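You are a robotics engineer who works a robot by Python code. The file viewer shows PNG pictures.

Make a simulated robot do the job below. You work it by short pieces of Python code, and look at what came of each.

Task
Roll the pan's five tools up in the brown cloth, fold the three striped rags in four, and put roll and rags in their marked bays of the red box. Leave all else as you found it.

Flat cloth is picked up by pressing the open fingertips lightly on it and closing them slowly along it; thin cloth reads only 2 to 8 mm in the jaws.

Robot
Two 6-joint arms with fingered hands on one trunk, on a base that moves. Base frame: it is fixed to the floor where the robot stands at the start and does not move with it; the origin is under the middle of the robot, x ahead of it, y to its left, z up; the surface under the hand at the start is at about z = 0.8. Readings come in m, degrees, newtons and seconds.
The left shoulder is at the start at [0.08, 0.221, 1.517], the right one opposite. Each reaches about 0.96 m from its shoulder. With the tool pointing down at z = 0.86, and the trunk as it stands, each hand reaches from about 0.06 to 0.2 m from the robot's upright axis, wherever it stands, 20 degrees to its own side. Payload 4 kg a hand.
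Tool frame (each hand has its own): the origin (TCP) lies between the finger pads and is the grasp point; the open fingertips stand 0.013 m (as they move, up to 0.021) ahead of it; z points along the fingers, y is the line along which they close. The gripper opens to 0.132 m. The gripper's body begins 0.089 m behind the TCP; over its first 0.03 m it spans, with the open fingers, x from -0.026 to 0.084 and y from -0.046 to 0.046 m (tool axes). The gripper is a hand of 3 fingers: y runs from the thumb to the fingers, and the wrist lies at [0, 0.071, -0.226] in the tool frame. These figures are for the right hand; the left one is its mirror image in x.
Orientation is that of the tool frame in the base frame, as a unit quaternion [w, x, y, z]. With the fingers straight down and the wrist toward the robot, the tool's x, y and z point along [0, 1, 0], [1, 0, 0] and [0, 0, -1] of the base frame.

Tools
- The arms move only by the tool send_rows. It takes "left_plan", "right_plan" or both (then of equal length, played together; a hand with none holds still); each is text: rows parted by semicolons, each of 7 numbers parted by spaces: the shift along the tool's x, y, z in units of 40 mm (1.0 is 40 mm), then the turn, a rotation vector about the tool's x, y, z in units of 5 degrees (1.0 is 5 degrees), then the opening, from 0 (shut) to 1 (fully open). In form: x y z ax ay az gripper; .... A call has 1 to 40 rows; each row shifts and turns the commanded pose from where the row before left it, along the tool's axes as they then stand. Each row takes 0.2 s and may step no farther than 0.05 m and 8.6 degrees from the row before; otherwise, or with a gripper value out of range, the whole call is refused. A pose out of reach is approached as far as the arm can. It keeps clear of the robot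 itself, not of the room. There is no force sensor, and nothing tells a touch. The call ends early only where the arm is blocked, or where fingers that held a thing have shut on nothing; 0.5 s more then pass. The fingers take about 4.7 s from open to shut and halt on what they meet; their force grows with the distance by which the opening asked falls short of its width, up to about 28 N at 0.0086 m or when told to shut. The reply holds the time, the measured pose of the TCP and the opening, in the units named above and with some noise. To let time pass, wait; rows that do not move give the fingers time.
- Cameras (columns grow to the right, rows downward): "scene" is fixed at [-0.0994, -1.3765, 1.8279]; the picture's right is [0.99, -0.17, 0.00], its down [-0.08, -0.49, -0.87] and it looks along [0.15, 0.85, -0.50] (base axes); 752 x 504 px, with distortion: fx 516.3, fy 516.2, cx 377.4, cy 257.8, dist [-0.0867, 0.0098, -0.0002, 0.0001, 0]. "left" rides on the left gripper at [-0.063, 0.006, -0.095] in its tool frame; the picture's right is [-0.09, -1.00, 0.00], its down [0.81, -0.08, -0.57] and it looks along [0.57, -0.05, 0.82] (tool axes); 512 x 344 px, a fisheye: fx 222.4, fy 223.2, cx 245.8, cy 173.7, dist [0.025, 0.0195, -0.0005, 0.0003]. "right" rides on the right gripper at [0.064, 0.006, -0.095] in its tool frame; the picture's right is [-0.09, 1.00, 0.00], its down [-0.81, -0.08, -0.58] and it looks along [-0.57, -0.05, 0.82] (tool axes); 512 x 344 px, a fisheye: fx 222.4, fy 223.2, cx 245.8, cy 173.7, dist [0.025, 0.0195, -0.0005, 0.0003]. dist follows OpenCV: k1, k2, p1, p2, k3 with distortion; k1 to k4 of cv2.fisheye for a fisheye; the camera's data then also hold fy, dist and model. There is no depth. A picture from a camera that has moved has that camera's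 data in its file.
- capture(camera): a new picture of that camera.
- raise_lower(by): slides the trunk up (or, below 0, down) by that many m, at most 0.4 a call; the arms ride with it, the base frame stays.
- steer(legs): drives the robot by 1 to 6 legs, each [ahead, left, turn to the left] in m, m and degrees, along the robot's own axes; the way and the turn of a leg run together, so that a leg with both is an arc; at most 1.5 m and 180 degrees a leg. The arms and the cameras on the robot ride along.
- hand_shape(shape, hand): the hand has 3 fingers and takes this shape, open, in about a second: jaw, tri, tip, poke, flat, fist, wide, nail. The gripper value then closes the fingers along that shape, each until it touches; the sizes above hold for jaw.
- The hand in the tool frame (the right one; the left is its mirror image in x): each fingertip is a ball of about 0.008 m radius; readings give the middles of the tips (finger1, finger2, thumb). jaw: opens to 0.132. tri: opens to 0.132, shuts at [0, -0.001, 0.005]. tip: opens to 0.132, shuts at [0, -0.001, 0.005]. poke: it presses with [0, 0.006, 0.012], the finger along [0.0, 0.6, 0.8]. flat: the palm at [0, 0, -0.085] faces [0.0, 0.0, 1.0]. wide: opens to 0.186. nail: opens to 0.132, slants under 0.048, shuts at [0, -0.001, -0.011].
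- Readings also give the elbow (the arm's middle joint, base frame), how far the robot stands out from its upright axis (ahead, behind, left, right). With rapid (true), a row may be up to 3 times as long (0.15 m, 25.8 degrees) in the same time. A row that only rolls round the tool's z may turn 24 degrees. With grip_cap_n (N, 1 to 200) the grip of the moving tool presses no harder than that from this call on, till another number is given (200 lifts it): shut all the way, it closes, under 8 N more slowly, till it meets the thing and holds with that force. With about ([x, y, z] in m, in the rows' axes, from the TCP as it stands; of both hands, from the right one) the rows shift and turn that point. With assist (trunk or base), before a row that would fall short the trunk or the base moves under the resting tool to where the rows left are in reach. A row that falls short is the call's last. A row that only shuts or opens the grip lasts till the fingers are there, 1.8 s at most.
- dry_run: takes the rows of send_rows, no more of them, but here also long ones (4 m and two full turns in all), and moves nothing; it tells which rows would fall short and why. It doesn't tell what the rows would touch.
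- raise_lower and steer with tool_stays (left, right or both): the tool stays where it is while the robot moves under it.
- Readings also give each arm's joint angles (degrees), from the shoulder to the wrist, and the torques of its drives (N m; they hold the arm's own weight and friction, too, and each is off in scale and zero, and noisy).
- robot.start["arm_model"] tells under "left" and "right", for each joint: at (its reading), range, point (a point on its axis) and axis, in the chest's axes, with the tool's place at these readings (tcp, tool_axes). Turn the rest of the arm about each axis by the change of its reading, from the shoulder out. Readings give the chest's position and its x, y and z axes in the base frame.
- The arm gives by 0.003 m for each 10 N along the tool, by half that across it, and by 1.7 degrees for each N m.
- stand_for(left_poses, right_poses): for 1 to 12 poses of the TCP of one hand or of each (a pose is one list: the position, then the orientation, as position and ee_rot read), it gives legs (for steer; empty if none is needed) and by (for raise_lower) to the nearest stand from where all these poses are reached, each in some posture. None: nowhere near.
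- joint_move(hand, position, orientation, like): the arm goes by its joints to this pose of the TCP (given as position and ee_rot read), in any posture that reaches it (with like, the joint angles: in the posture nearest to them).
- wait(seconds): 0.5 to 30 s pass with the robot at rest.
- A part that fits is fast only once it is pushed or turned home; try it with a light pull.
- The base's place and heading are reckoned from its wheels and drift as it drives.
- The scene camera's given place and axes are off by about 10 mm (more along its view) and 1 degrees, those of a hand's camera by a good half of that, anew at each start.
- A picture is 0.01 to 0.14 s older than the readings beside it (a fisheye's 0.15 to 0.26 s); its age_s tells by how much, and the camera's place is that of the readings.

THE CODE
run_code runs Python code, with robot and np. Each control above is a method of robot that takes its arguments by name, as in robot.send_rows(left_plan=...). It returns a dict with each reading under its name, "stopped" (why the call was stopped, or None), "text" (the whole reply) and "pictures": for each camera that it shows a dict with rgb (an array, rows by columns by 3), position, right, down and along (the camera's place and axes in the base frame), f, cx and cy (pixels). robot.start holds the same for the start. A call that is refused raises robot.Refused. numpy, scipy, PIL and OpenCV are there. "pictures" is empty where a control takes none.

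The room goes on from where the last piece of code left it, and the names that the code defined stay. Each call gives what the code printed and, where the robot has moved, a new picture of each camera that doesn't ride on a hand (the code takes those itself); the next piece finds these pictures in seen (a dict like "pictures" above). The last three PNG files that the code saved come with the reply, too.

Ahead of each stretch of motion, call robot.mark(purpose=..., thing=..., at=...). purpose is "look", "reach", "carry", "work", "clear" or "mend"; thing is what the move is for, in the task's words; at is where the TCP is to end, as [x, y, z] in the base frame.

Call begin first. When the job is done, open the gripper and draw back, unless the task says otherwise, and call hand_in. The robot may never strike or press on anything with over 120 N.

Request:
begin()

```text
The code runs in /workdir/runs/start0.
t: 0.0
left_position: [0.3691, 0.2215, 0.9587]
left_ee_rot: [0.174, 0.686, 0.685, 0.174]
left_gripper_width: 0.1318
left_shape: jaw
left_fingertips: [[-0.0125, 0.0739, 0.0051], [0.0115, 0.0739, 0.0055], [0.0003, -0.075, 0.0037]]
left_joint angles: [0.0, -21.3, 0.0, 124.0, 0.0, -114.1, -0.1]
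left_joint torques: [-0.08, 1.51, -0.62, 7.38, 0.0, -0.08, -0.01]
left_elbow: [-0.021, 0.221, 1.153]
right_position: [0.5626, 0.0733, 0.9584]
right_ee_rot: [0.001, 0.707, 0.707, -0.001]
right_gripper_width: 0.1318
right_shape: jaw
right_fingertips: [[0.012, 0.0741, 0.0053], [-0.012, 0.0739, 0.0056], [-0.0005, -0.0746, 0.0039]]
right_joint angles: [-28.1, 45.4, 0.0, 34.9, 19.5, -115.5, 31.0]
right_joint torques: [2.62, 29.85, 0.5, 5.35, -0.08, -0.73, -0.02]
right_elbow: [0.339, -0.083, 1.28]
trunk travel left (down, up): [-0.769, 0.071]
robot x, y, heading: [-0.0033, 0.0016, -0.0]
stands out: [0.7, 0.29, 0.29, 0.32]
chest position: [0.0031, 0.0013, 1.5165]
chest axes: [[1.0, 0.0, -0.002], [0.0, 1.0, -0.0009], [0.002, 0.0009, 1.0]]
at 0 s; pictures: scene
```

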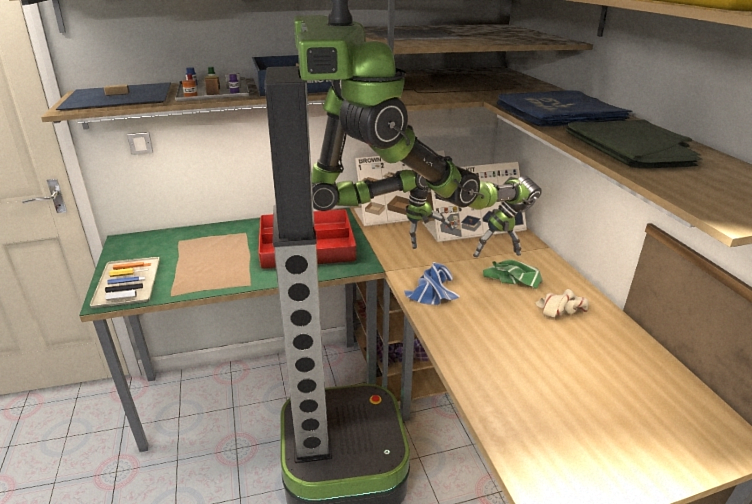

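```python
from PIL import Image
import cv2, json
print({k:(v if k not in('pictures','text') else '') for k,v in robot.start.items()})
P={}
for c in ['scene','left','right']:
    r=robot.capture(camera=c)
    p=r['pictures'][c]; P[c]=p
    print(c,{k:v for k,v in p.items() if k!='rgb'})
    im=Image.fromarray(p['rgb']); im=im.resize((im.width*2,im.height*2),Image.LANCZOS); im.save(f'{c}0.png')
```

```text
{'stopped': None, 'text': '', 't': 0.0, 'left_position': [0.3691, 0.2215, 0.9587], 'left_ee_rot': [0.174, 0.686, 0.685, 0.174], 'left_gripper_width': 0.1318, 'left_shape': 'jaw', 'left_fingertips': [[-0.0125, 0.0739, 0.0051], [0.0115, 0.0739, 0.0055], [0.0003, -0.075, 0.0037]], 'left_joint angles': [0.0, -21.3, 0.0, 124.0, 0.0, -114.1, -0.1], 'left_joint torques': [-0.08, 1.51, -0.62, 7.38, 0.0, -0.08, -0.01], 'left_elbow': [-0.021, 0.221, 1.153], 'right_position': [0.5626, 0.0733, 0.9584], 'right_ee_rot': [0.001, 0.707, 0.707, -0.001], 'right_gripper_width': 0.1318, 'right_shape': 'jaw', 'right_fingertips': [[0.012, 0.0741, 0.0053], [-0.012, 0.0739, 0.0056], [-0.0005, -0.0746, 0.0039]], 'right_joint angles': [-28.1, 45.4, 0.0, 34.9, 19.5, -115.5, 31.0], 'right_joint torques': [2.62, 29.85, 0.5, 5.35, -0.08, -0.73, -0.02], 'right_elbow': [0.339, -0.083, 1.28], 'trunk travel left (down, up)': [-0.769, 0.071], 'robot x, y, heading': [-0.0033, 0.0016, -0.0], 'stands out': [0.7, 0.29, 0.29, 0.32], 'chest position': [0.0031, 0.0013, 1.5165], 'chest axes': [[1.0, 0.0, -0.002], [0.0, 1.0, -0.0009], [0.002, 0.0009, 1.0]], 'pictures': '', 'arm_model': {'left': {'at': [-0.05, -21.29, 0.0, 124.0, -0.05, -114.09, -0.06], 'range': [[-107.0, 107.0], [-66.0, 124.0], [0.0, 0.0], [2.0, 147.0], [-164.0, 164.0], [-115.0, 115.0], [-172.0, 172.0]], 'point': [[0.0767, 0.2194, 0.1041], [0.0769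, 0.2195, 0.0005], [0.0363, 0.2196, -0.1044], [-0.0231, 0.2199, -0.3629], [0.092, 0.2198, -0.3756], [0.3188, 0.2196, -0.324], [0.3051, 0.2197, -0.3926]], 'axis': [[-0.002, -0.0009, 1.0], [-0.0008, -1.0, -0.0009], [0.0, 0.0, 0.0], [-0.0008, -1.0, -0.0009], [-0.975, 0.001, -0.222], [-0.0006, -1.0, -0.0017], [0.1953, -0.0018, 0.9807]], 'slides': [False, False, False, False, False, False, False], 'tcp': [0.3652, 0.2199, -0.5558], 'tool_axes': [[0.0016, 1.0, 0.0015], [0.8769, -0.0021, 0.4808], [0.4808, 0.0006, -0.8769]]}, 'right': {'at': [-28.05, 45.39, 0.0, 34.95, 19.47, -115.46, 30.95], 'range': [[-107.0, 107.0], [-66.0, 124.0], [0.0, 0.0], [2.0, 147.0], [-164.0, 164.0], [-115.0, 115.0], [-172.0, 172.0]], 'point': [[0.0767, -0.2222, 0.1037], [0.0769, -0.2221, 0.0001], [0.1478, -0.1844, -0.0787], [0.3365, -0.0839, -0.2356], [0.4262, -0.0361, -0.2912], [0.6286, 0.0718, -0.3297], [0.5838, 0.0718, -0.3835]], 'axis': [[0.002, 0.0009, -1.0], [0.4703, -0.8825, 0.0002], [0.0, 0.0, 0.0], [0.4703, -0.8825, 0.0002], [0.8703, 0.4638, -0.1658], [0.3947, -0.8581, -0.3286], [-0.6402, -0.0003, -0.7682]], 'slides': [False, False, False, False, False, False, False], 'tcp': [0.5587, 0.0717, -0.5556], 'tool_axes': [[0.0006, 1.0, -0.0008], [1.0, -0.0006, 0.0034], [0.0034, -0.0008, -1.0]]}}}
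scene {'position': array([-0.0994, -1.3765,  1.8279]), 'right': array([ 0.9855, -0.1697,  0.    ]), 'down': array([-0.0847, -0.492 , -0.8665]), 'along': array([ 0.147 ,  0.8539, -0.4992]), 'f': 516.3, 'cx': 377.4, 'cy': 257.8, 'fy': 516.2, 'dist': array([-0.0867,  0.0098, -0.0002,  0.0001,  0.    ]), 'model': 'radial', 'age_s': 0.117}
left {'position': array([0.3297, 0.1579, 1.0453]), 'right': array([-0.875 , -0.0925, -0.4752]), 'down': array([-0.3404,  0.8157,  0.4678]), 'along': array([ 0.3443,  0.5711, -0.7452]), 'f': 222.4, 'cx': 245.8, 'cy': 173.7, 'fy': 223.2, 'dist': array([ 0.025 ,  0.0195, -0.0005,  0.0003]), 'model': 'fisheye', 'age_s': 0.214}
right {'position': array([0.5687, 0.1369, 1.0528]), 'right': array([ 9.956e-01, -9.280e-02, -3.000e-04]), 'down': array([-0.0755, -0.8124,  0.5781]), 'along': array([-0.054 , -0.5757, -0.8159]), 'f': 222.4, 'cx': 245.8, 'cy': 173.7, 'fy': 223.2, 'dist': array([ 0.025 ,  0.0195, -0.0005,  0.0003]), 'model': 'fisheye', 'age_s': 0.231}
at 0 s; pictures: scene0.png, left0.png, right0.png
```

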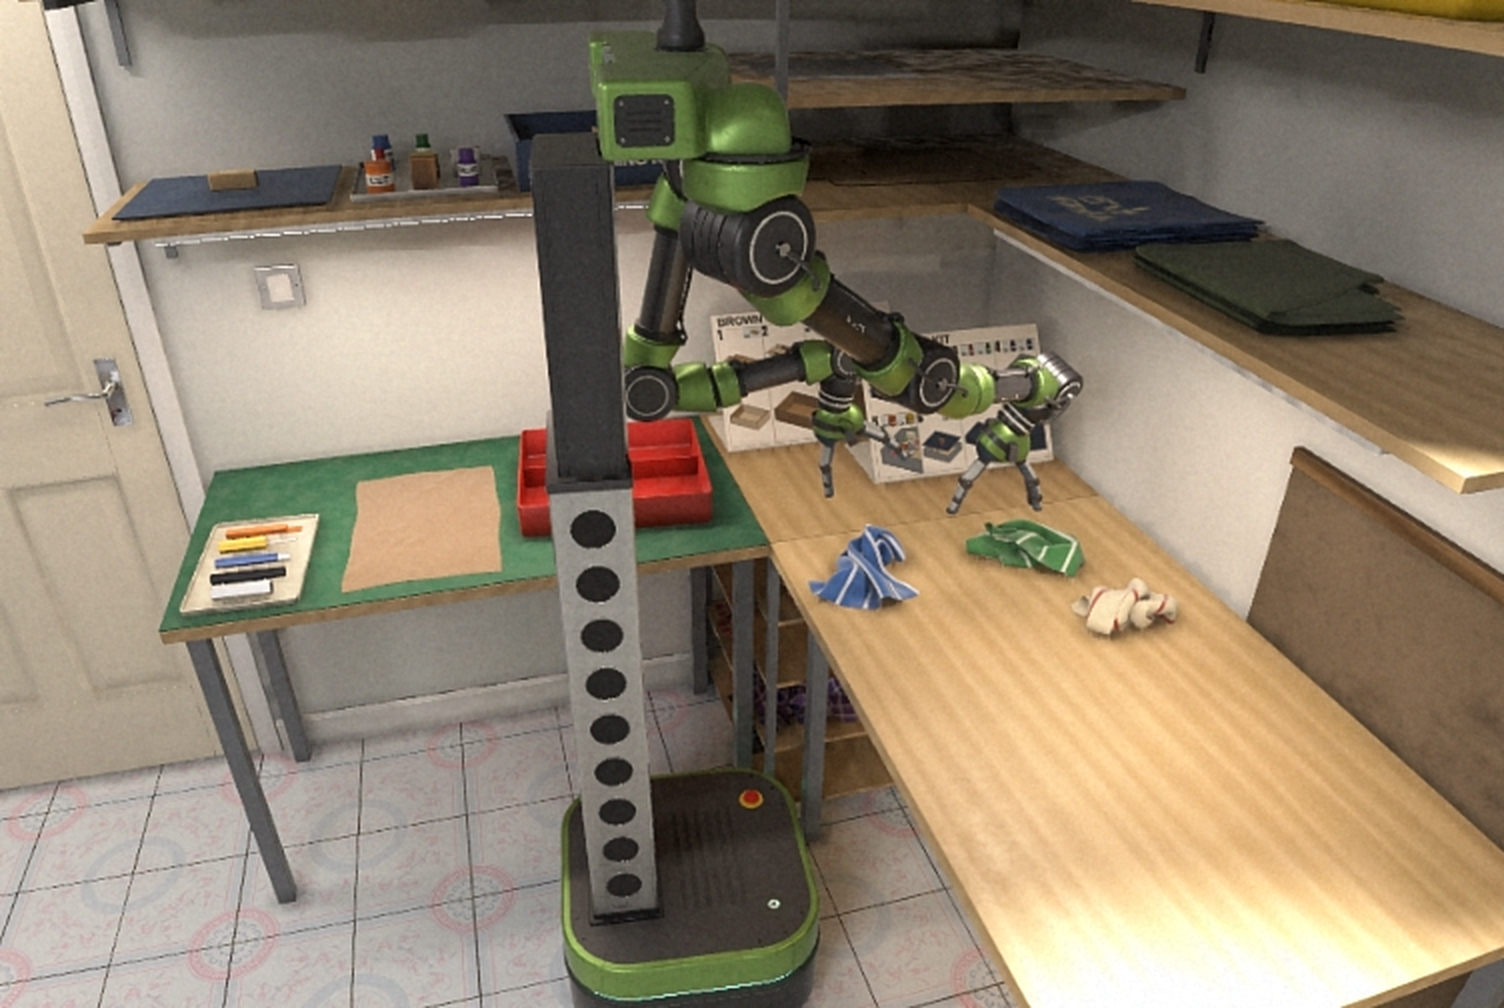

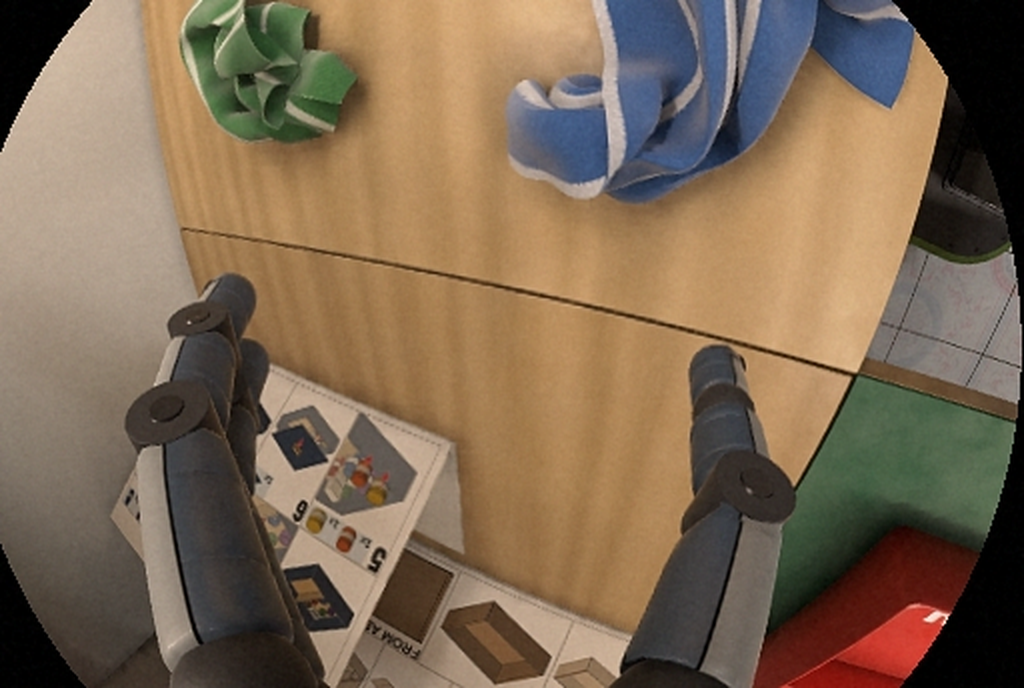

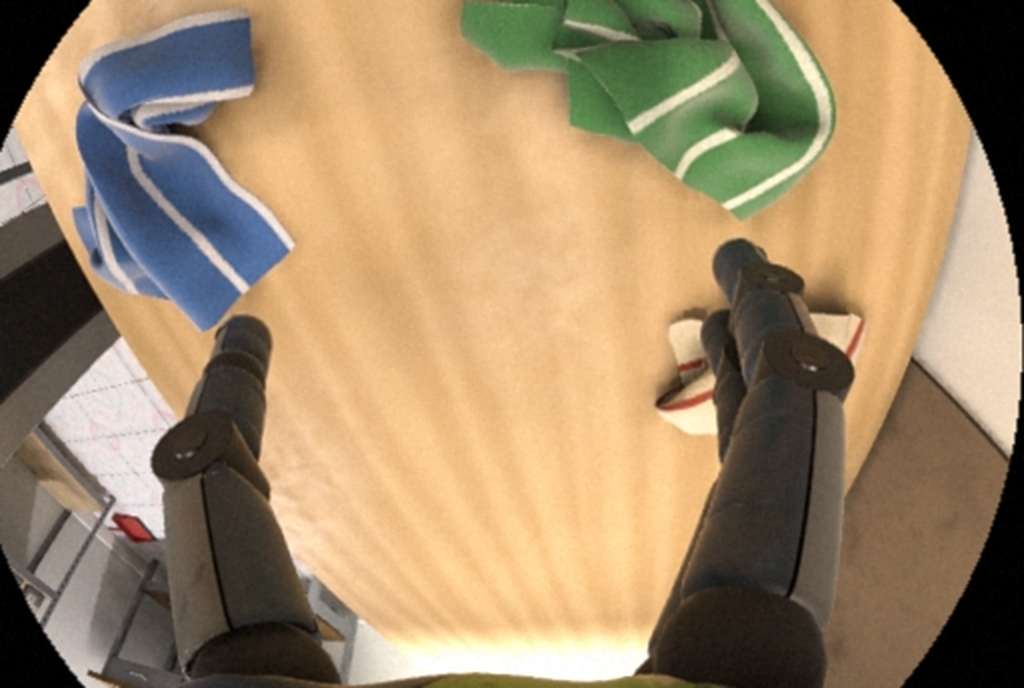

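```python
from scipy.spatial.transform import Rotation as Rot
def ray(p,uv):
    uv=np.atleast_2d(np.array(uv,float))
    K=np.array([[p['f'],0,p['cx']],[0,p['fy'],p['cy']],[0,0,1.]])
    if p['model']=='fisheye':
        xd=(uv[:,0]-p['cx'])/p['f']; yd=(uv[:,1]-p['cy'])/p['fy']
        td=np.hypot(xd,yd); th=td.copy(); k=p['dist']
        for i in range(20):
            f=th*(1+k[0]*th**2+k[1]*th**4+k[2]*th**6+k[3]*th**8)-td
            df=1+3*k[0]*th**2+5*k[1]*th**4+7*k[2]*th**6+9*k[3]*th**8
            th=th-f/df
        s=np.sin(th)/np.maximum(td,1e-9)
        d=np.c_[xd*s,yd*s,np.cos(th)]
    else:
        n=cv2.undistortPoints(uv.reshape(-1,1,2),K,np.array(p['dist'])).reshape(-1,2)
        d=np.c_[n,np.ones(len(n))]
    R=np.c_[p['right'],p['down'],p['along']]
    d=d@R.T
    return d/np.linalg.norm(d,axis=1)[:,None]
def onz(p,uv,z=0.8):
    d=ray(p,uv); o=np.array(p['position'])
    t=(z-o[2])/d[:,2]
    return o+d*t[:,None]
def proj(p,X):
    X=np.atleast_2d(np.array(X,float))
    R=np.c_[p['right'],p['down'],p['along']]
    c=(X-p['position'])@R
    k=p['dist']
    if p['model']=='fisheye':
        r=np.hypot(c[:,0],c[:,1]); th=np.arctan2(r,c[:,2])
        td=th*(1+k[0]*th**2+k[1]*th**4+k[2]*th**6+k[3]*th**8)
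        s=td/np.maximum(r,1e-9)
        x=c[:,0]*s;y=c[:,1]*s
    else:
        x=c[:,0]/c[:,2];y=c[:,1]/c[:,2];r2=x*x+y*y
        g=1+k[0]*r2+k[1]*r2**2+k[4]*r2**3
        x,y=x*g+2*k[2]*x*y+k[3]*(r2+2*x*x),y*g+k[2]*(r2+2*y*y)+2*k[3]*x*y
    return np.c_[p['f']*x+p['cx'],p['fy']*y+p['cy']]
def tri(obs):
    A=np.zeros((3,3));b=np.zeros(3)
    for p,uv in obs:
        d=ray(p,uv)[0];M=np.eye(3)-np.outer(d,d);A+=M;b+=M@p['position']
    X=np.linalg.solve(A,b)
    return X,[np.round(proj(p,X)[0]-np.array(uv),1) for p,uv in obs]
def cap(c,n=1):
    ims=[]
    for i in range(n):
        p=robot.capture(camera=c)['pictures'][c]; ims.append(p['rgb'].astype(np.float32))
    p=dict(p); p['rgb']=np.clip(np.mean(ims,0),0,255).astype(np.uint8)
    return p
def crop(p,box,s,name,grid=20):
    x0,y0,x1,y1=box
    im=cv2.resize(p['rgb'][y0:y1,x0:x1],None,fx=s,fy=s,interpolation=cv2.INTER_CUBIC)
    im=np.ascontiguousarray(im)
    if grid:
        for x in range((x0//grid+1)*grid,x1,grid):
            X=int((x-x0+.5)*s); cv2.line(im,(X,0),(X,8),(255,255,0),1); cv2.putText(im,str(x),(X-12,20),0,0.4,(255,255,0),1)
        for y in range((y0//grid+1)*grid,y1,grid):
            Y=int((y-y0+.5)*s); cv2.line(im,(0,Y),(8,Y),(255,255,0),1); cv2.putText(im,str(y),(10,Y+4),0,0.4,(255,255,0),1)
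    Image.fromarray(im).save(name); return im
def ortho(p,xr,yr,z=0.8,res=0.001,name=None,grid=0.05,marks=None):
    # top view: up = +x, left = +y
    xs=np.arange(xr[1],xr[0],-res); ys=np.arange(yr[1],yr[0],-res)
    Y,X=np.meshgrid(ys,xs)
    uv=proj(p,np.c_[X.ravel(),Y.ravel(),np.full(X.size,z)]).reshape(X.shape+(2,)).astype(np.float32)
    im=cv2.remap(p['rgb'],uv[...,0],uv[...,1],cv2.INTER_CUBIC)
    im=np.ascontiguousarray(im)
    if grid:
        ov=im.copy()
        for x in np.arange(np.ceil(xr[0]/grid)*grid,xr[1],grid):
            r=int(round((xr[1]-x)/res)); cv2.line(ov,(0,r),(im.shape[1],r),(0,255,255),1)
        for y in np.arange(np.ceil(yr[0]/grid)*grid,yr[1],grid):
            c=int(round((yr[1]-y)/res)); cv2.line(ov,(c,0),(c,im.shape[0]),(0,255,255),1)
        im=cv2.addWeighted(im,0.75,ov,0.25,0)
        for x in np.arange(np.ceil(xr[0]/grid)*grid,xr[1],grid):
            r=int(round((xr[1]-x)/res)); cv2.putText(im,f'{x:.2f}',(2,r-2),0,0.4,(255,255,0),1)
        for y in np.arange(np.ceil(yr[0]/grid)*grid,yr[1],grid):
            c=int(round((yr[1]-y)/res)); cv2.putText(im,f'{y:.2f}',(c+2,12),0,0.4,(255,255,0),1)
    if marks is not None:
        for m in marks:
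            cv2.drawMarker(im,(int(round((yr[1]-m[1])/res)),int(round((xr[1]-m[0])/res))),(255,0,255),cv2.MARKER_CROSS,14,1)
    if name: Image.fromarray(im).save(name)
    return im
S0=cap('scene',8)
crop(S0,(70,195,400,335),4,'a.png')
crop(S0,(340,140,620,340),5,'b.png')
ortho(S0,(-0.9,1.1),(-1.0,1.0),0.8,0.002,'c.png',0.1)
```

```text
at 0 s; pictures: a.png, b.png, c.png
```

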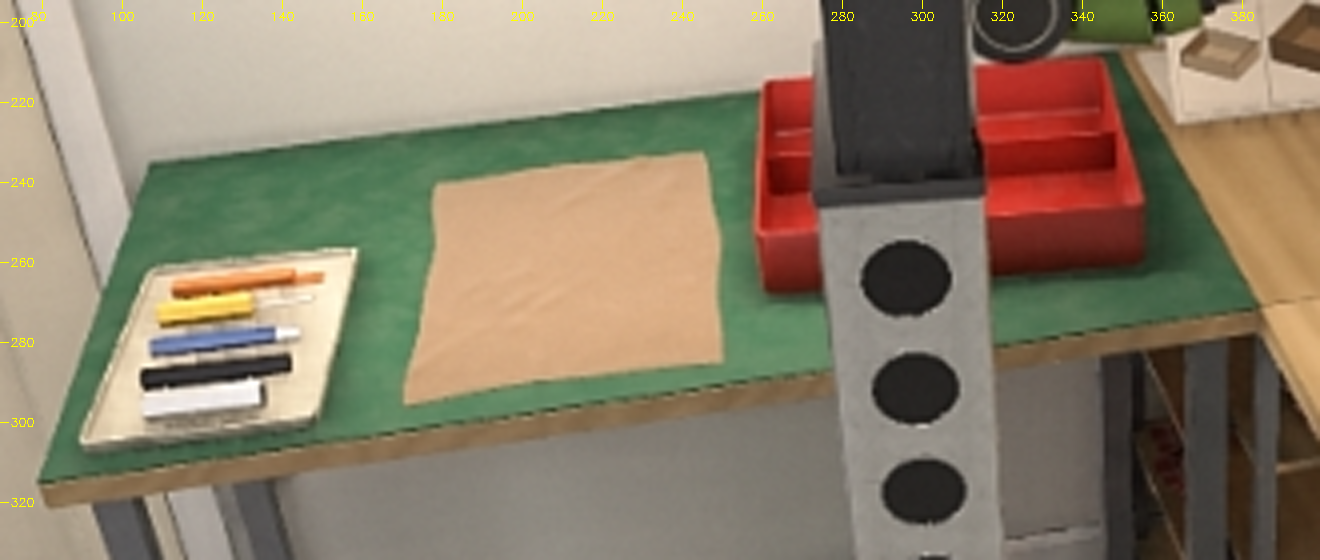

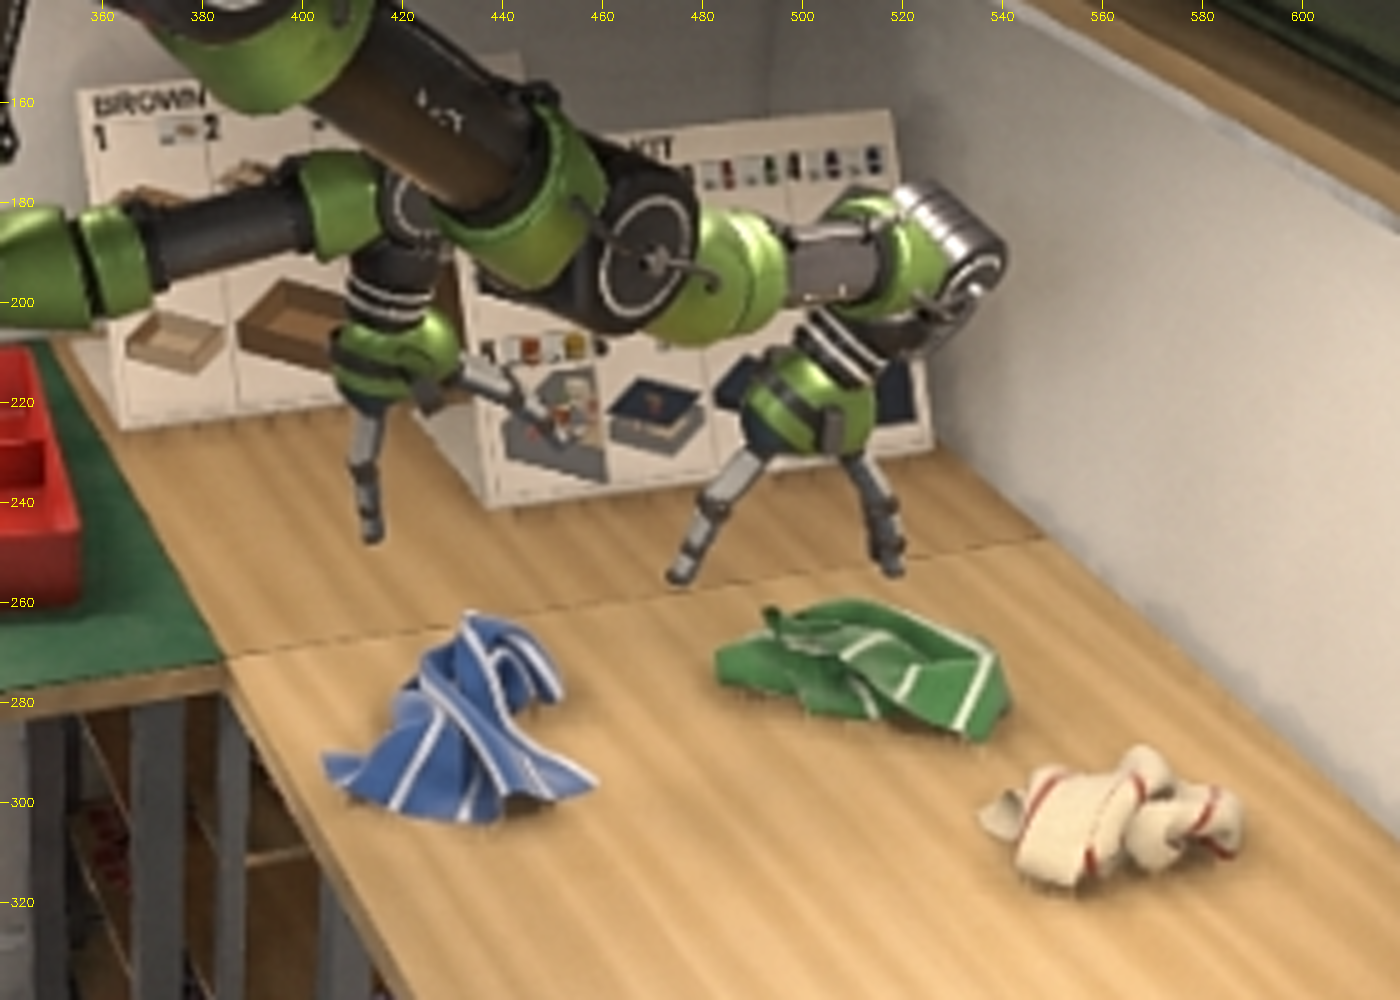

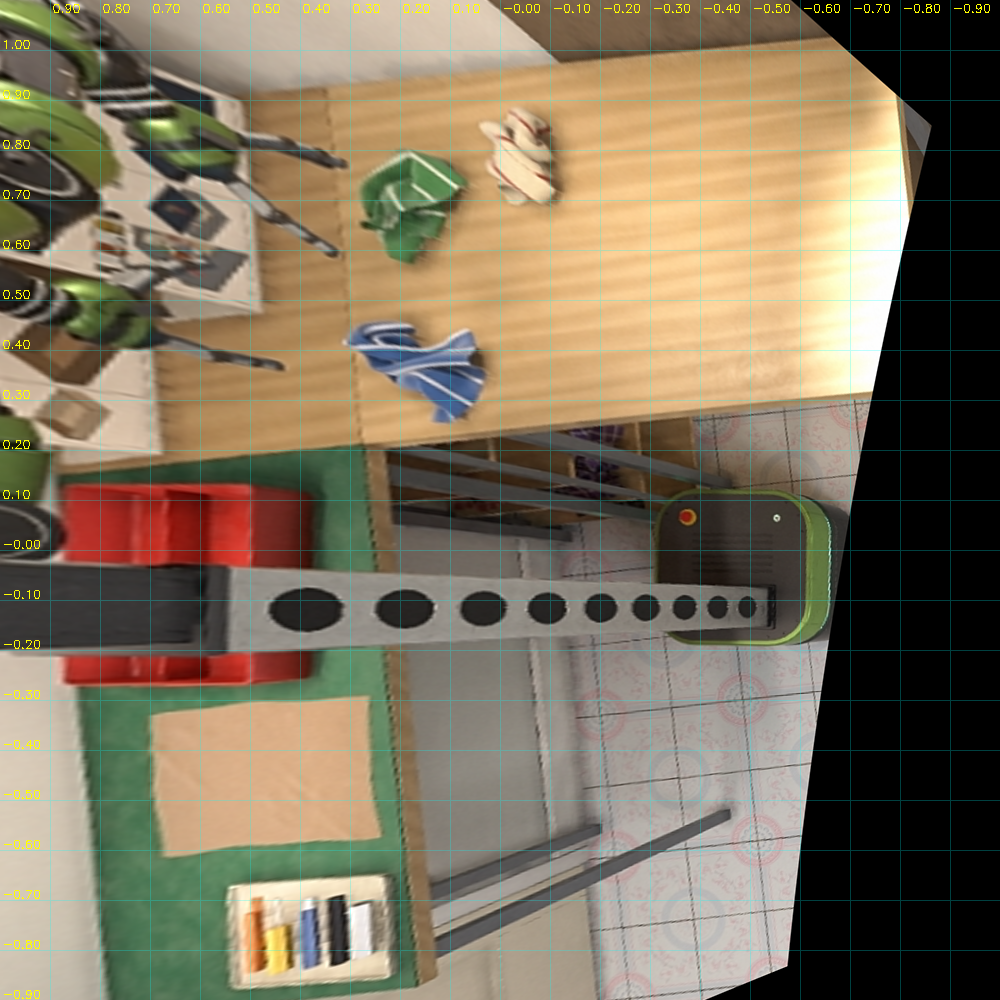

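```python
AM=robot.start['arm_model']
def rotm(ax,a):
    return Rot.from_rotvec(np.array(ax)/np.linalg.norm(ax)*a).as_matrix()
def rod(k,a):
    K=np.array([[0,-k[2],k[1]],[k[2],0,-k[0]],[-k[1],k[0],0]])
    return np.eye(3)+np.sin(a)*K+(1-np.cos(a))*K@K
IDX=[0,1,3,4,5,6]
MD={}
for h in AM:
    m=AM[h]
    U,_,Vt=np.linalg.svd(np.array(m['tool_axes']).T)
    MD[h]=dict(at=np.array(m['at'])[IDX],rng=np.array(m['range'])[IDX],pt=np.array(m['point'])[IDX],ax=np.array([np.array(m['axis'][i])/np.linalg.norm(m['axis'][i]) for i in IDX]),tcp=np.array(m['tcp']),R=U@Vt)
def fk(h,q):
    m=MD[h];R=np.eye(3);t=np.zeros(3);pts=[];axs=[]
    for i in range(6):
        p=R@m['pt'][i]+t;a=R@m['ax'][i];pts.append(p);axs.append(a)
        Q=rod(a,np.radians(q[i]-m['at'][i]));R=Q@R;t=Q@(t-p)+p
    return R@m['tcp']+t,R@m['R'],np.array(pts),np.array(axs)
def ik(h,p,R,q0,it=60,lim=True):
    q=np.array(q0,float);m=MD[h]
    for k in range(it):
        P_,R_,pts,axs=fk(h,q)
        e=np.r_[p-P_,0.25*Rot.from_matrix(R@R_.T).as_rotvec()]
        if np.linalg.norm(e)<1e-4:break
        J=np.r_[np.cross(axs,P_-pts).T,0.25*axs.T]
        dq=np.degrees(np.linalg.solve(J.T@J+1e-4*np.eye(6),J.T@e))
        s=np.abs(dq).max()
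        if s>20:dq*=20/s
        q=q+dq
        if lim:q=np.clip(q,m['rng'][:,0],m['rng'][:,1])
    return q,np.linalg.norm(e)
def q2R(q): return Rot.from_quat([q[1],q[2],q[3],q[0]]).as_matrix()
def R2q(R):
    q=Rot.from_matrix(R).as_quat();return [float(q[3]),float(q[0]),float(q[1]),float(q[2])]
np.set_printoptions(precision=3,suppress=True,linewidth=160)
for h in MD:
    p,R,pts,axs=fk(h,np.zeros(6));print(h,p,'\n',R,'\n',pts,'\n',axs)
# furniture
print('green',onz(S0,[[79.5,315],[107,235],[384,272],[349,208]]))
print('wood',onz(S0,[[384,272],[514,503],[548,247],[751,470]]))
for z in [0.2,0.25,0.3]: print('base',z,onz(S0,[[282,480],[408,470],[284,400],[395,385],[345,487]],z))
print('legs',onz(S0,[[143,450],[152,380],[372,383],[406,418],[350,346]],0.0))
crop(S0,(20,0,400,200),3.5,'a.png'); crop(S0,(380,0,752,260),3.5,'b.png');crop(S0,(260,260,500,504),4,'c.png')
```

```text
left [ 0.17   0.22  -0.935] 
 [[-0.     0.765  0.644]
 [ 1.    -0.     0.001]
 [ 0.001  0.644 -0.765]] 
 [[ 0.077  0.219  0.104]
 [ 0.077  0.219  0.   ]
 [ 0.116  0.22  -0.374]
 [ 0.078  0.22  -0.484]
 [ 0.078  0.22  -0.716]
 [ 0.078  0.22  -0.786]] 
 [[-0.002 -0.001  1.   ]
 [ 0.    -1.    -0.001]
 [ 0.    -1.    -0.001]
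 [-0.002 -0.001  1.   ]
 [ 0.    -1.    -0.001]
 [-0.002 -0.001  1.   ]]
right [ 0.17  -0.221 -0.935] 
 [[ 0.     0.765  0.644]
 [ 1.    -0.001  0.001]
 [ 0.001  0.644 -0.765]] 
 [[ 0.077 -0.222  0.104]
 [ 0.077 -0.222  0.   ]
 [ 0.116 -0.222 -0.375]
 [ 0.078 -0.222 -0.484]
 [ 0.078 -0.222 -0.717]
 [ 0.078 -0.221 -0.787]] 
 [[ 0.002  0.001 -1.   ]
 [ 0.    -1.    -0.001]
 [ 0.    -1.    -0.001]
 [ 0.002  0.001 -1.   ]
 [-0.    -1.    -0.001]
 [ 0.002  0.001 -1.   ]]
green [[-0.871  0.167  0.8  ]
 [-0.945  0.785  0.8  ]
 [ 0.21   0.271  0.8  ]
 [ 0.15   0.877  0.8  ]]
wood [[ 0.21   0.271  0.8  ]
 [ 0.317 -0.743  0.8  ]
 [ 0.921  0.35   0.8  ]
 [ 0.918 -0.783  0.8  ]]
base 0.2 [[-0.24  -0.137  0.2  ]
 [ 0.224 -0.17   0.2  ]
 [-0.224  0.269  0.2  ]
 [ 0.265  0.279  0.2  ]
 [-0.016 -0.203  0.2  ]]
base 0.25 [[-0.236 -0.175  0.25 ]
 [ 0.214 -0.207  0.25 ]
 [-0.22   0.218  0.25 ]
 [ 0.254  0.229  0.25 ]
 [-0.018 -0.239  0.25 ]]
base 0.3 [[-0.231 -0.213  0.3  ]
 [ 0.204 -0.244  0.3  ]
 [-0.216  0.167  0.3  ]
 [ 0.243  0.178  0.3  ]
 [-0.021 -0.275  0.3  ]]
legs [[-0.862  0.259  0.   ]
 [-0.907  0.713  0.   ]
 [ 0.199  0.516  0.   ]
 [ 0.317  0.261  0.   ]
 [ 0.126  0.821  0.   ]]
at 0 s; pictures: a.png, b.png, c.png
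```

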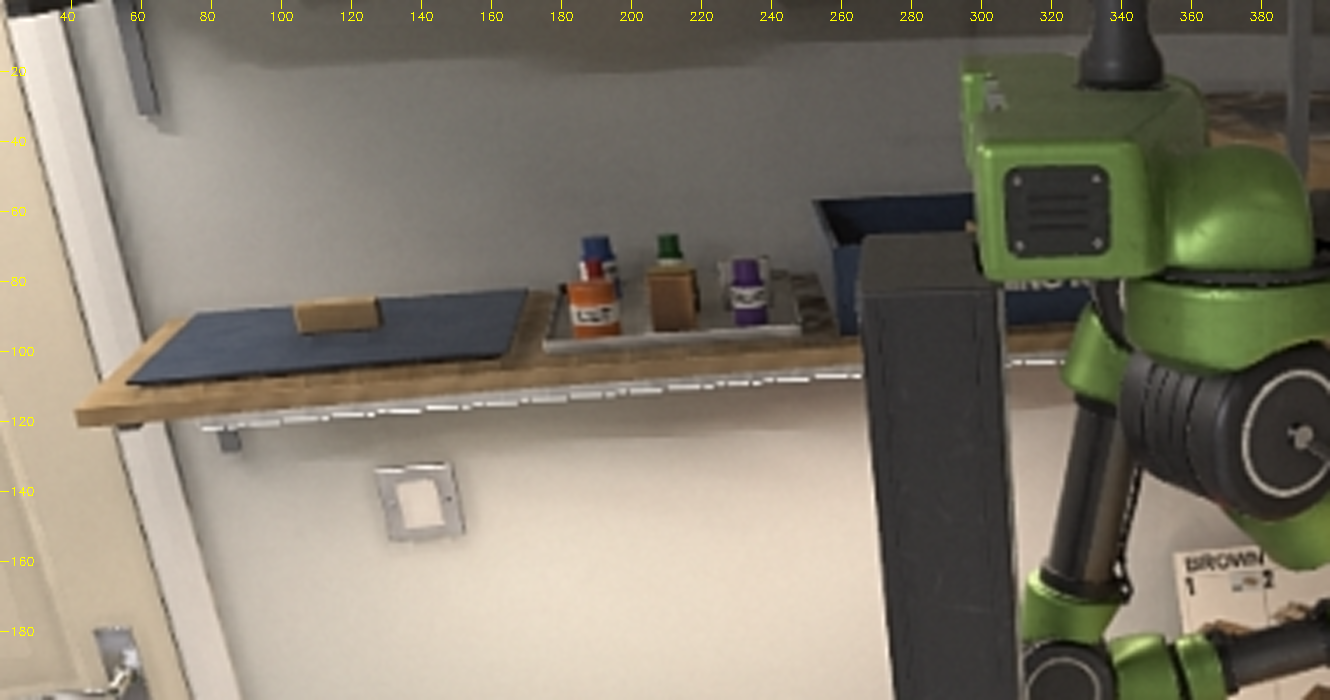

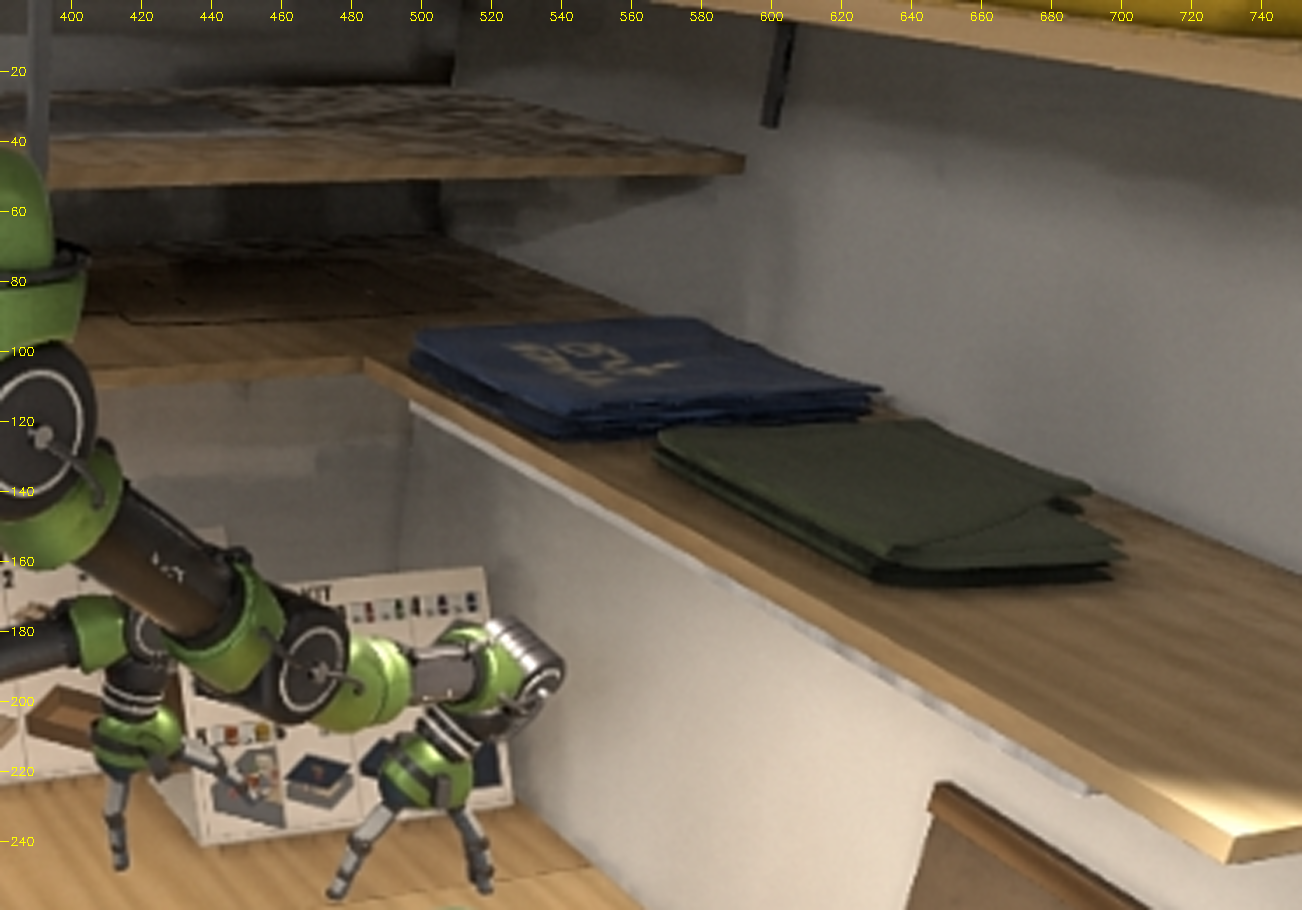

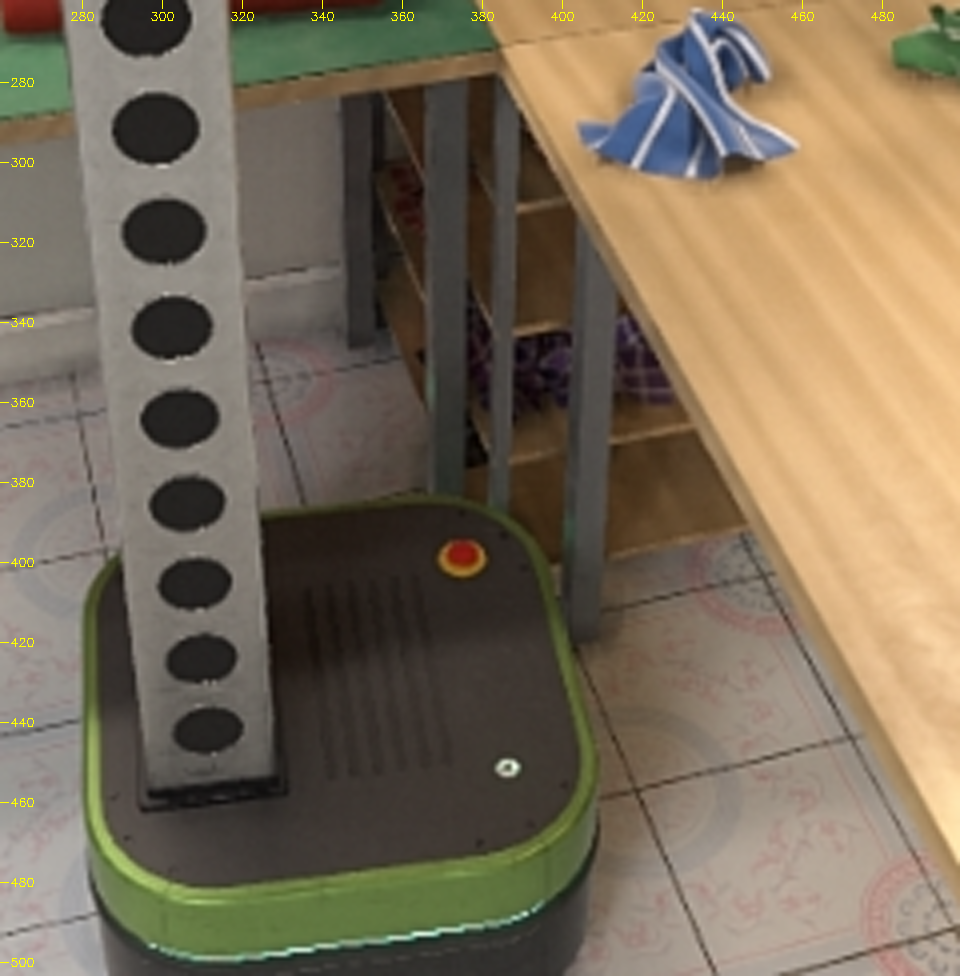

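```python
TH=np.radians(5.6); U_=np.array([np.cos(TH),np.sin(TH),0]); V_=np.array([-np.sin(TH),np.cos(TH),0]); Z_=np.array([0,0,1.])
def uv_(X): X=np.atleast_2d(X); return np.c_[X@U_,X@V_,X[:,2]]
print(uv_(onz(S0,[[79.5,315],[107,235],[384,272],[349,208],[514,503],[548,247],[751,470]])))
def onplane(p,uv,n,d):
    r=ray(p,uv);o=p['position'];t=(d-o@n)/(r@n);return o+r*t[:,None]
for d in [0.88,0.92]:
    X=onplane(S0,[[68,91],[250,78]],V_,d);print('L back',uv_(X)); print('L front',uv_(onz(S0,[[42,117],[265,99],[484,102]],X[0,2])))
for d in [0.95,1.0]:
    X=onplane(S0,[[751,163],[632,112],[560,88]],U_,d);print('R back',uv_(X)); print('R front',uv_(onz(S0,[[730,238],[484,102]],X[0,2])))
def Rtool(yaw,pitch=0,roll=0):
    # yaw: heading of tool y (deg, from base x); pitch: tool z tilted toward +tool y; roll: tool z tilted toward +tool x
    R0=np.array([[0,1,0],[1,0,0],[0,0,-1.]]).T
    return rod(Z_,np.radians(yaw))@R0@rod(np.array([1.,0,0]),-np.radians(pitch))@rod(np.array([0,1.,0]),np.radians(roll))
def margin(h,q):
    r=MD[h]['rng'];return np.minimum(q-r[:,0],r[:,1]-q)
def allik(h,p,R,n=12,seed=0):
    rs=np.random.RandomState(seed);out=[]
    for i in range(n):
        q0=np.array([rs.uniform(-40,40),rs.uniform(-20,50),rs.uniform(30,110),rs.uniform(-150,150),rs.uniform(-100,100),rs.uniform(-160,160)])
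        q,e=ik(h,p,R,q0,40)
        if e<5e-4 and not any(np.abs(q-o).max()<3 for o in out):out.append(q)
    return out
for yaw in [0,45,90,135,180,-135,-90,-45]:
  for pitch in [0,25]:
    print(yaw,pitch,[np.round(q).astype(int).tolist() for q in allik('right',np.array([0.45,-0.12,0.81-1.516]),Rtool(yaw,pitch))])
```

```text
[[-0.851  0.252  0.8  ]
 [-0.864  0.873  0.8  ]
 [ 0.235  0.249  0.8  ]
 [ 0.235  0.858  0.8  ]
 [ 0.243 -0.771  0.8  ]
 [ 0.951  0.258  0.8  ]
 [ 0.837 -0.869  0.8  ]]
L back [[-0.866  0.88   1.429]
 [-0.161  0.88   1.426]]
L front [[-0.848  0.466  1.429]
 [-0.132  0.456  1.429]
 [ 0.569  0.217  1.429]]
L back [[-0.877  0.92   1.422]
 [-0.16   0.92   1.418]]
L front [[-0.859  0.498  1.422]
 [-0.13   0.489  1.422]
 [ 0.583  0.245  1.422]]
R back [[ 0.95  -0.491  1.431]
 [ 0.95  -0.047  1.441]
 [ 0.95   0.354  1.432]]
R front [[ 0.554 -0.791  1.431]
 [ 0.564  0.208  1.431]]
R back [[ 1.    -0.454  1.414]
 [ 1.     0.009  1.425]
 [ 1.     0.427  1.415]]
R front [[ 0.588 -0.767  1.414]
 [ 0.598  0.275  1.414]]
0 0 [[-13, 15, 59, 9, -113, 14]]
0 25 [[-17, -2, 82, 4, -95, 16]]
45 0 [[-20, 14, 60, -17, -111, -26], [-20, 14, 60, 163, 111, 154]]
45 25 [[-13, -1, 81, -8, -93, -32]]
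90 0 [[-25, 7, 70, 144, 95, 117], [-25, 7, 70, -36, -95, -63]]
90 25 [[-11, 2, 78, -15, -83, -77]]
135 0 [[-25, -1, 80, 139, 69, 82], [-25, -1, 80, -41, -69, -98]]
135 25 [[-11, 6, 73, -13, -71, -120]]
180 0 [[-19, -7, 86, 162, 42, 28], [-19, -7, 86, -18, -42, -152]]
180 25 [[-14, 8, 70, -4, -64, -165]]
-135 0 [[-9, -6, 85, 30, -49, 130], [-9, -6, 85, -150, 49, -50]]
-135 25 [[-17, 7, 71, 8, -65, 150]]
-90 0 [[-5, 1, 77, 41, -78, 86], [-5, 1, 77, -139, 78, -94]]
-90 25 [[-20, 4, 75, 15, -75, 106]]
-45 0 [[-7, 10, 66, 31, -102, 51], [-7, 10, 66, -149, 102, -129]]
-45 25 [[-19, 1, 79, 14, -87, 63]]
at 0 s; pictures: none, as the robot has not moved
```

```python
st=robot.start
def tips(st,h):
    return np.array(st[h+'_position'])+np.array(st[h+'_fingertips'])@q2R(st[h+'_ee_rot']).T
def drawpts(p,box,s,X,name=None,rad=None):
    im=crop(p,box,s,'tmp_.jpg')
    for X_,uv in zip(X,proj(p,X)):
        c=(int((uv[0]-box[0]+.5)*s),int((uv[1]-box[1]+.5)*s))
        cv2.drawMarker(im,c,(255,0,255),cv2.MARKER_CROSS,8,1)
        if rad: cv2.circle(im,c,int(rad/np.linalg.norm(X_-p['position'])*p['f']*s),(0,255,255),1)
    if name: Image.fromarray(im).save(name)
    return im
L0=cap('left',6);R0=cap('right',6)
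print(proj(S0,tips(st,'left')),proj(S0,tips(st,'right')))
drawpts(S0,(400,200,540,280),9,np.r_[tips(st,'left'),tips(st,'right')],'a.png',0.008)
drawpts(L0,(60,100,420,250),4,tips(st,'left'),'b.png',0.008)
drawpts(R0,(60,90,420,240),4,tips(st,'right'),'c.png',0.008)
```

```text
[[449.52  230.272]
 [447.664 227.402]
 [412.371 248.542]] [[514.019 251.068]
 [516.681 254.472]
 [474.778 256.041]]
at 0 s; pictures: a.png, b.png, c.png
```

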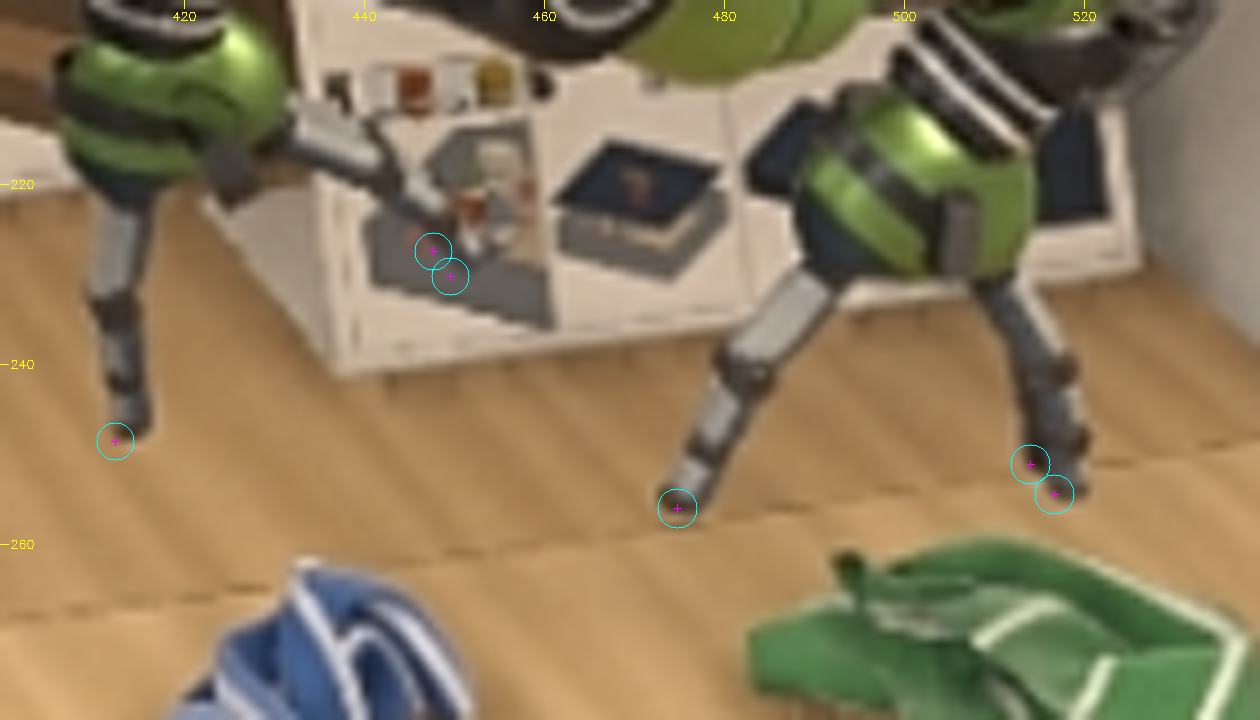

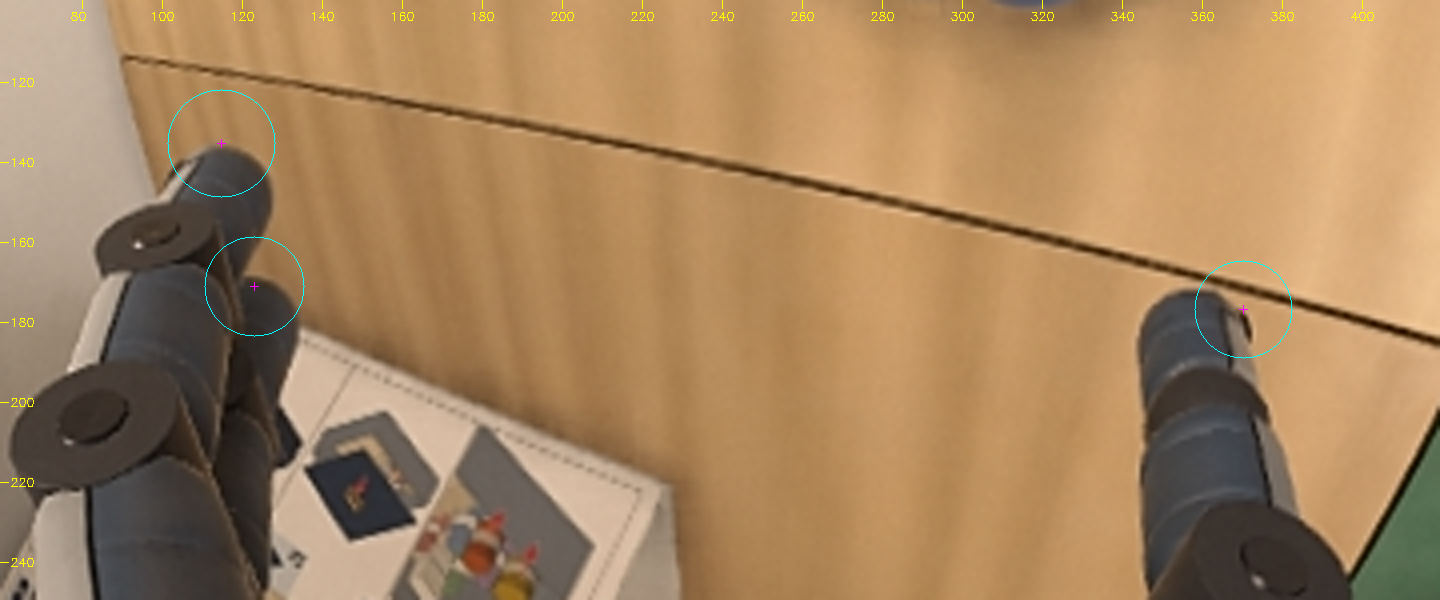

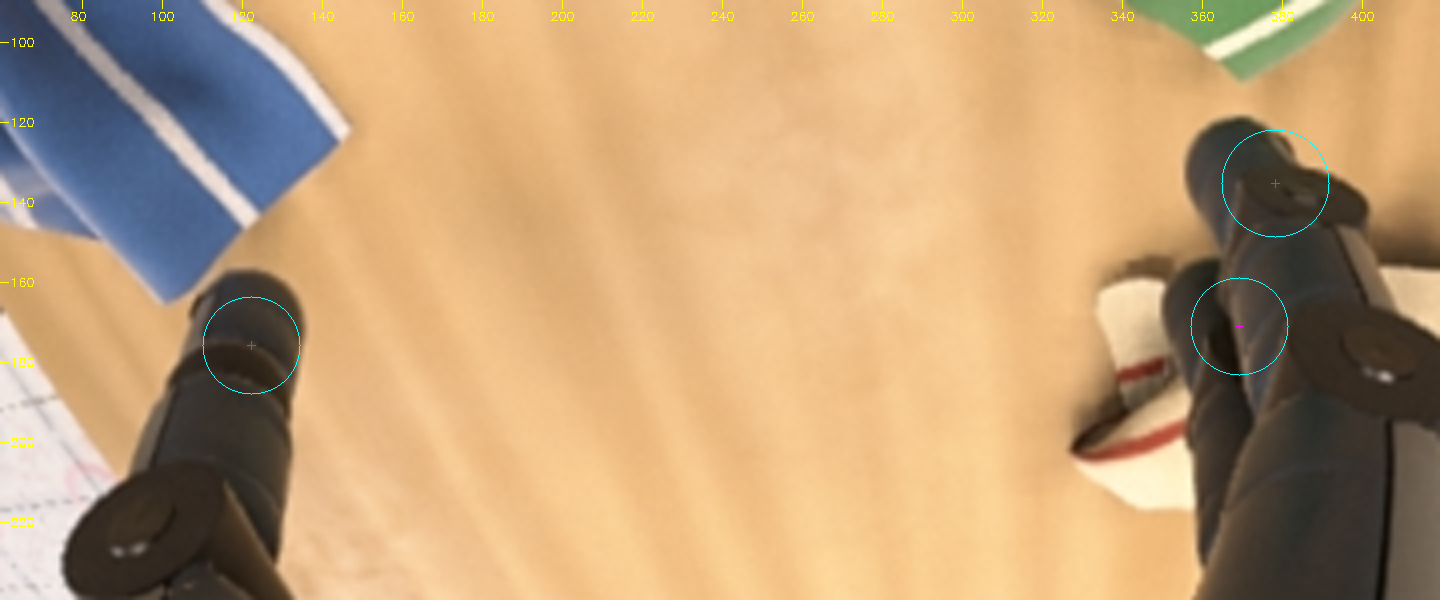

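```python
for H in [1.58,1.516,1.44,1.36]:
  for yaw,pitch in [(0,0),(0,10),(0,20),(-90,0),(180,0)]:
    s=''
    for x in np.arange(0.15,0.8,0.05):
        q0={0:[0,10,60,0,-110,0],-90:[-5,1,77,41,-78,86],180:[-19,-7,86,162,42,28]}[yaw]
        q,e=ik('right',np.array([x,-0.15,0.812-H]),Rtool(yaw,pitch),q0)
        s+=('%4d'%margin('right',q).min() if e<5e-4 else '   .')
    print(H,'%4d %3d'%(yaw,pitch),s)
print('             ',''.join('%4d'%(x*100+.5) for x in np.arange(0.15,0.8,0.05)))
```

```text
1.58    0   0   15  11   9   8   8  11  16   .   .   .   .   .   .
1.58    0  10   27  22  19  17  16  17  19  25   .   .   .   .   .
1.58    0  20   31  34  30  27  26  25  26  29  31   .   .   .   .
1.58  -90   0   29  35  41  43  42  42  43  45  17   .   .   .   .
1.58  180   0   17  31  25  16   9   4   1   .   .   2   .   .   .
1.516    0   0    5   1   .   .   .   .   0   5   .   .   .   .   .
1.516    0  10   18  12   8   6   5   5   6   9  14   .   .   .   .
1.516    0  20   25  25  20  17  15  14  14  16  19  25   .   .   .
1.516  -90   0   23  30  37  35  33  33  33  35  37  31   .   .   .
1.516  180   0   18  25  18   9   3   .   .   .   .   .   .   .   .
1.44    0   0    .   .   .   .   .   .   .   .   .  11   .   .   .
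1.44    0  10    7   1   .   .   .   .   .   .   .   4   .   .   .
1.44    0  20   21  14   9   5   3   1   1   2   5   8  15   .   .
1.44  -90   0   18  26  28  26  24  23  23  24  26  29  35   .   .
1.44  180   0   18  21  12   5   0   .   .   .   .   .   .   .   .
1.36    0   0    .   .   .   .   .   .   .   .   .   .   .   .   .
1.36    0  10    .   .   .   .   .   .   .   .   .   .   .   .   .
1.36    0  20    8   1   .   .   .   .   .   .   .   .   0   8   .
1.36  -90   0    9  11  15  15  14  13  13  14  16  19  23  30   .
1.36  180   0    9   9   8   2   .   .   .   .   .   .   .   .   .
                15  20  25  30  35  40  45  50  55  60  65  70  75
at 0 s; pictures: none, as the robot has not moved
```

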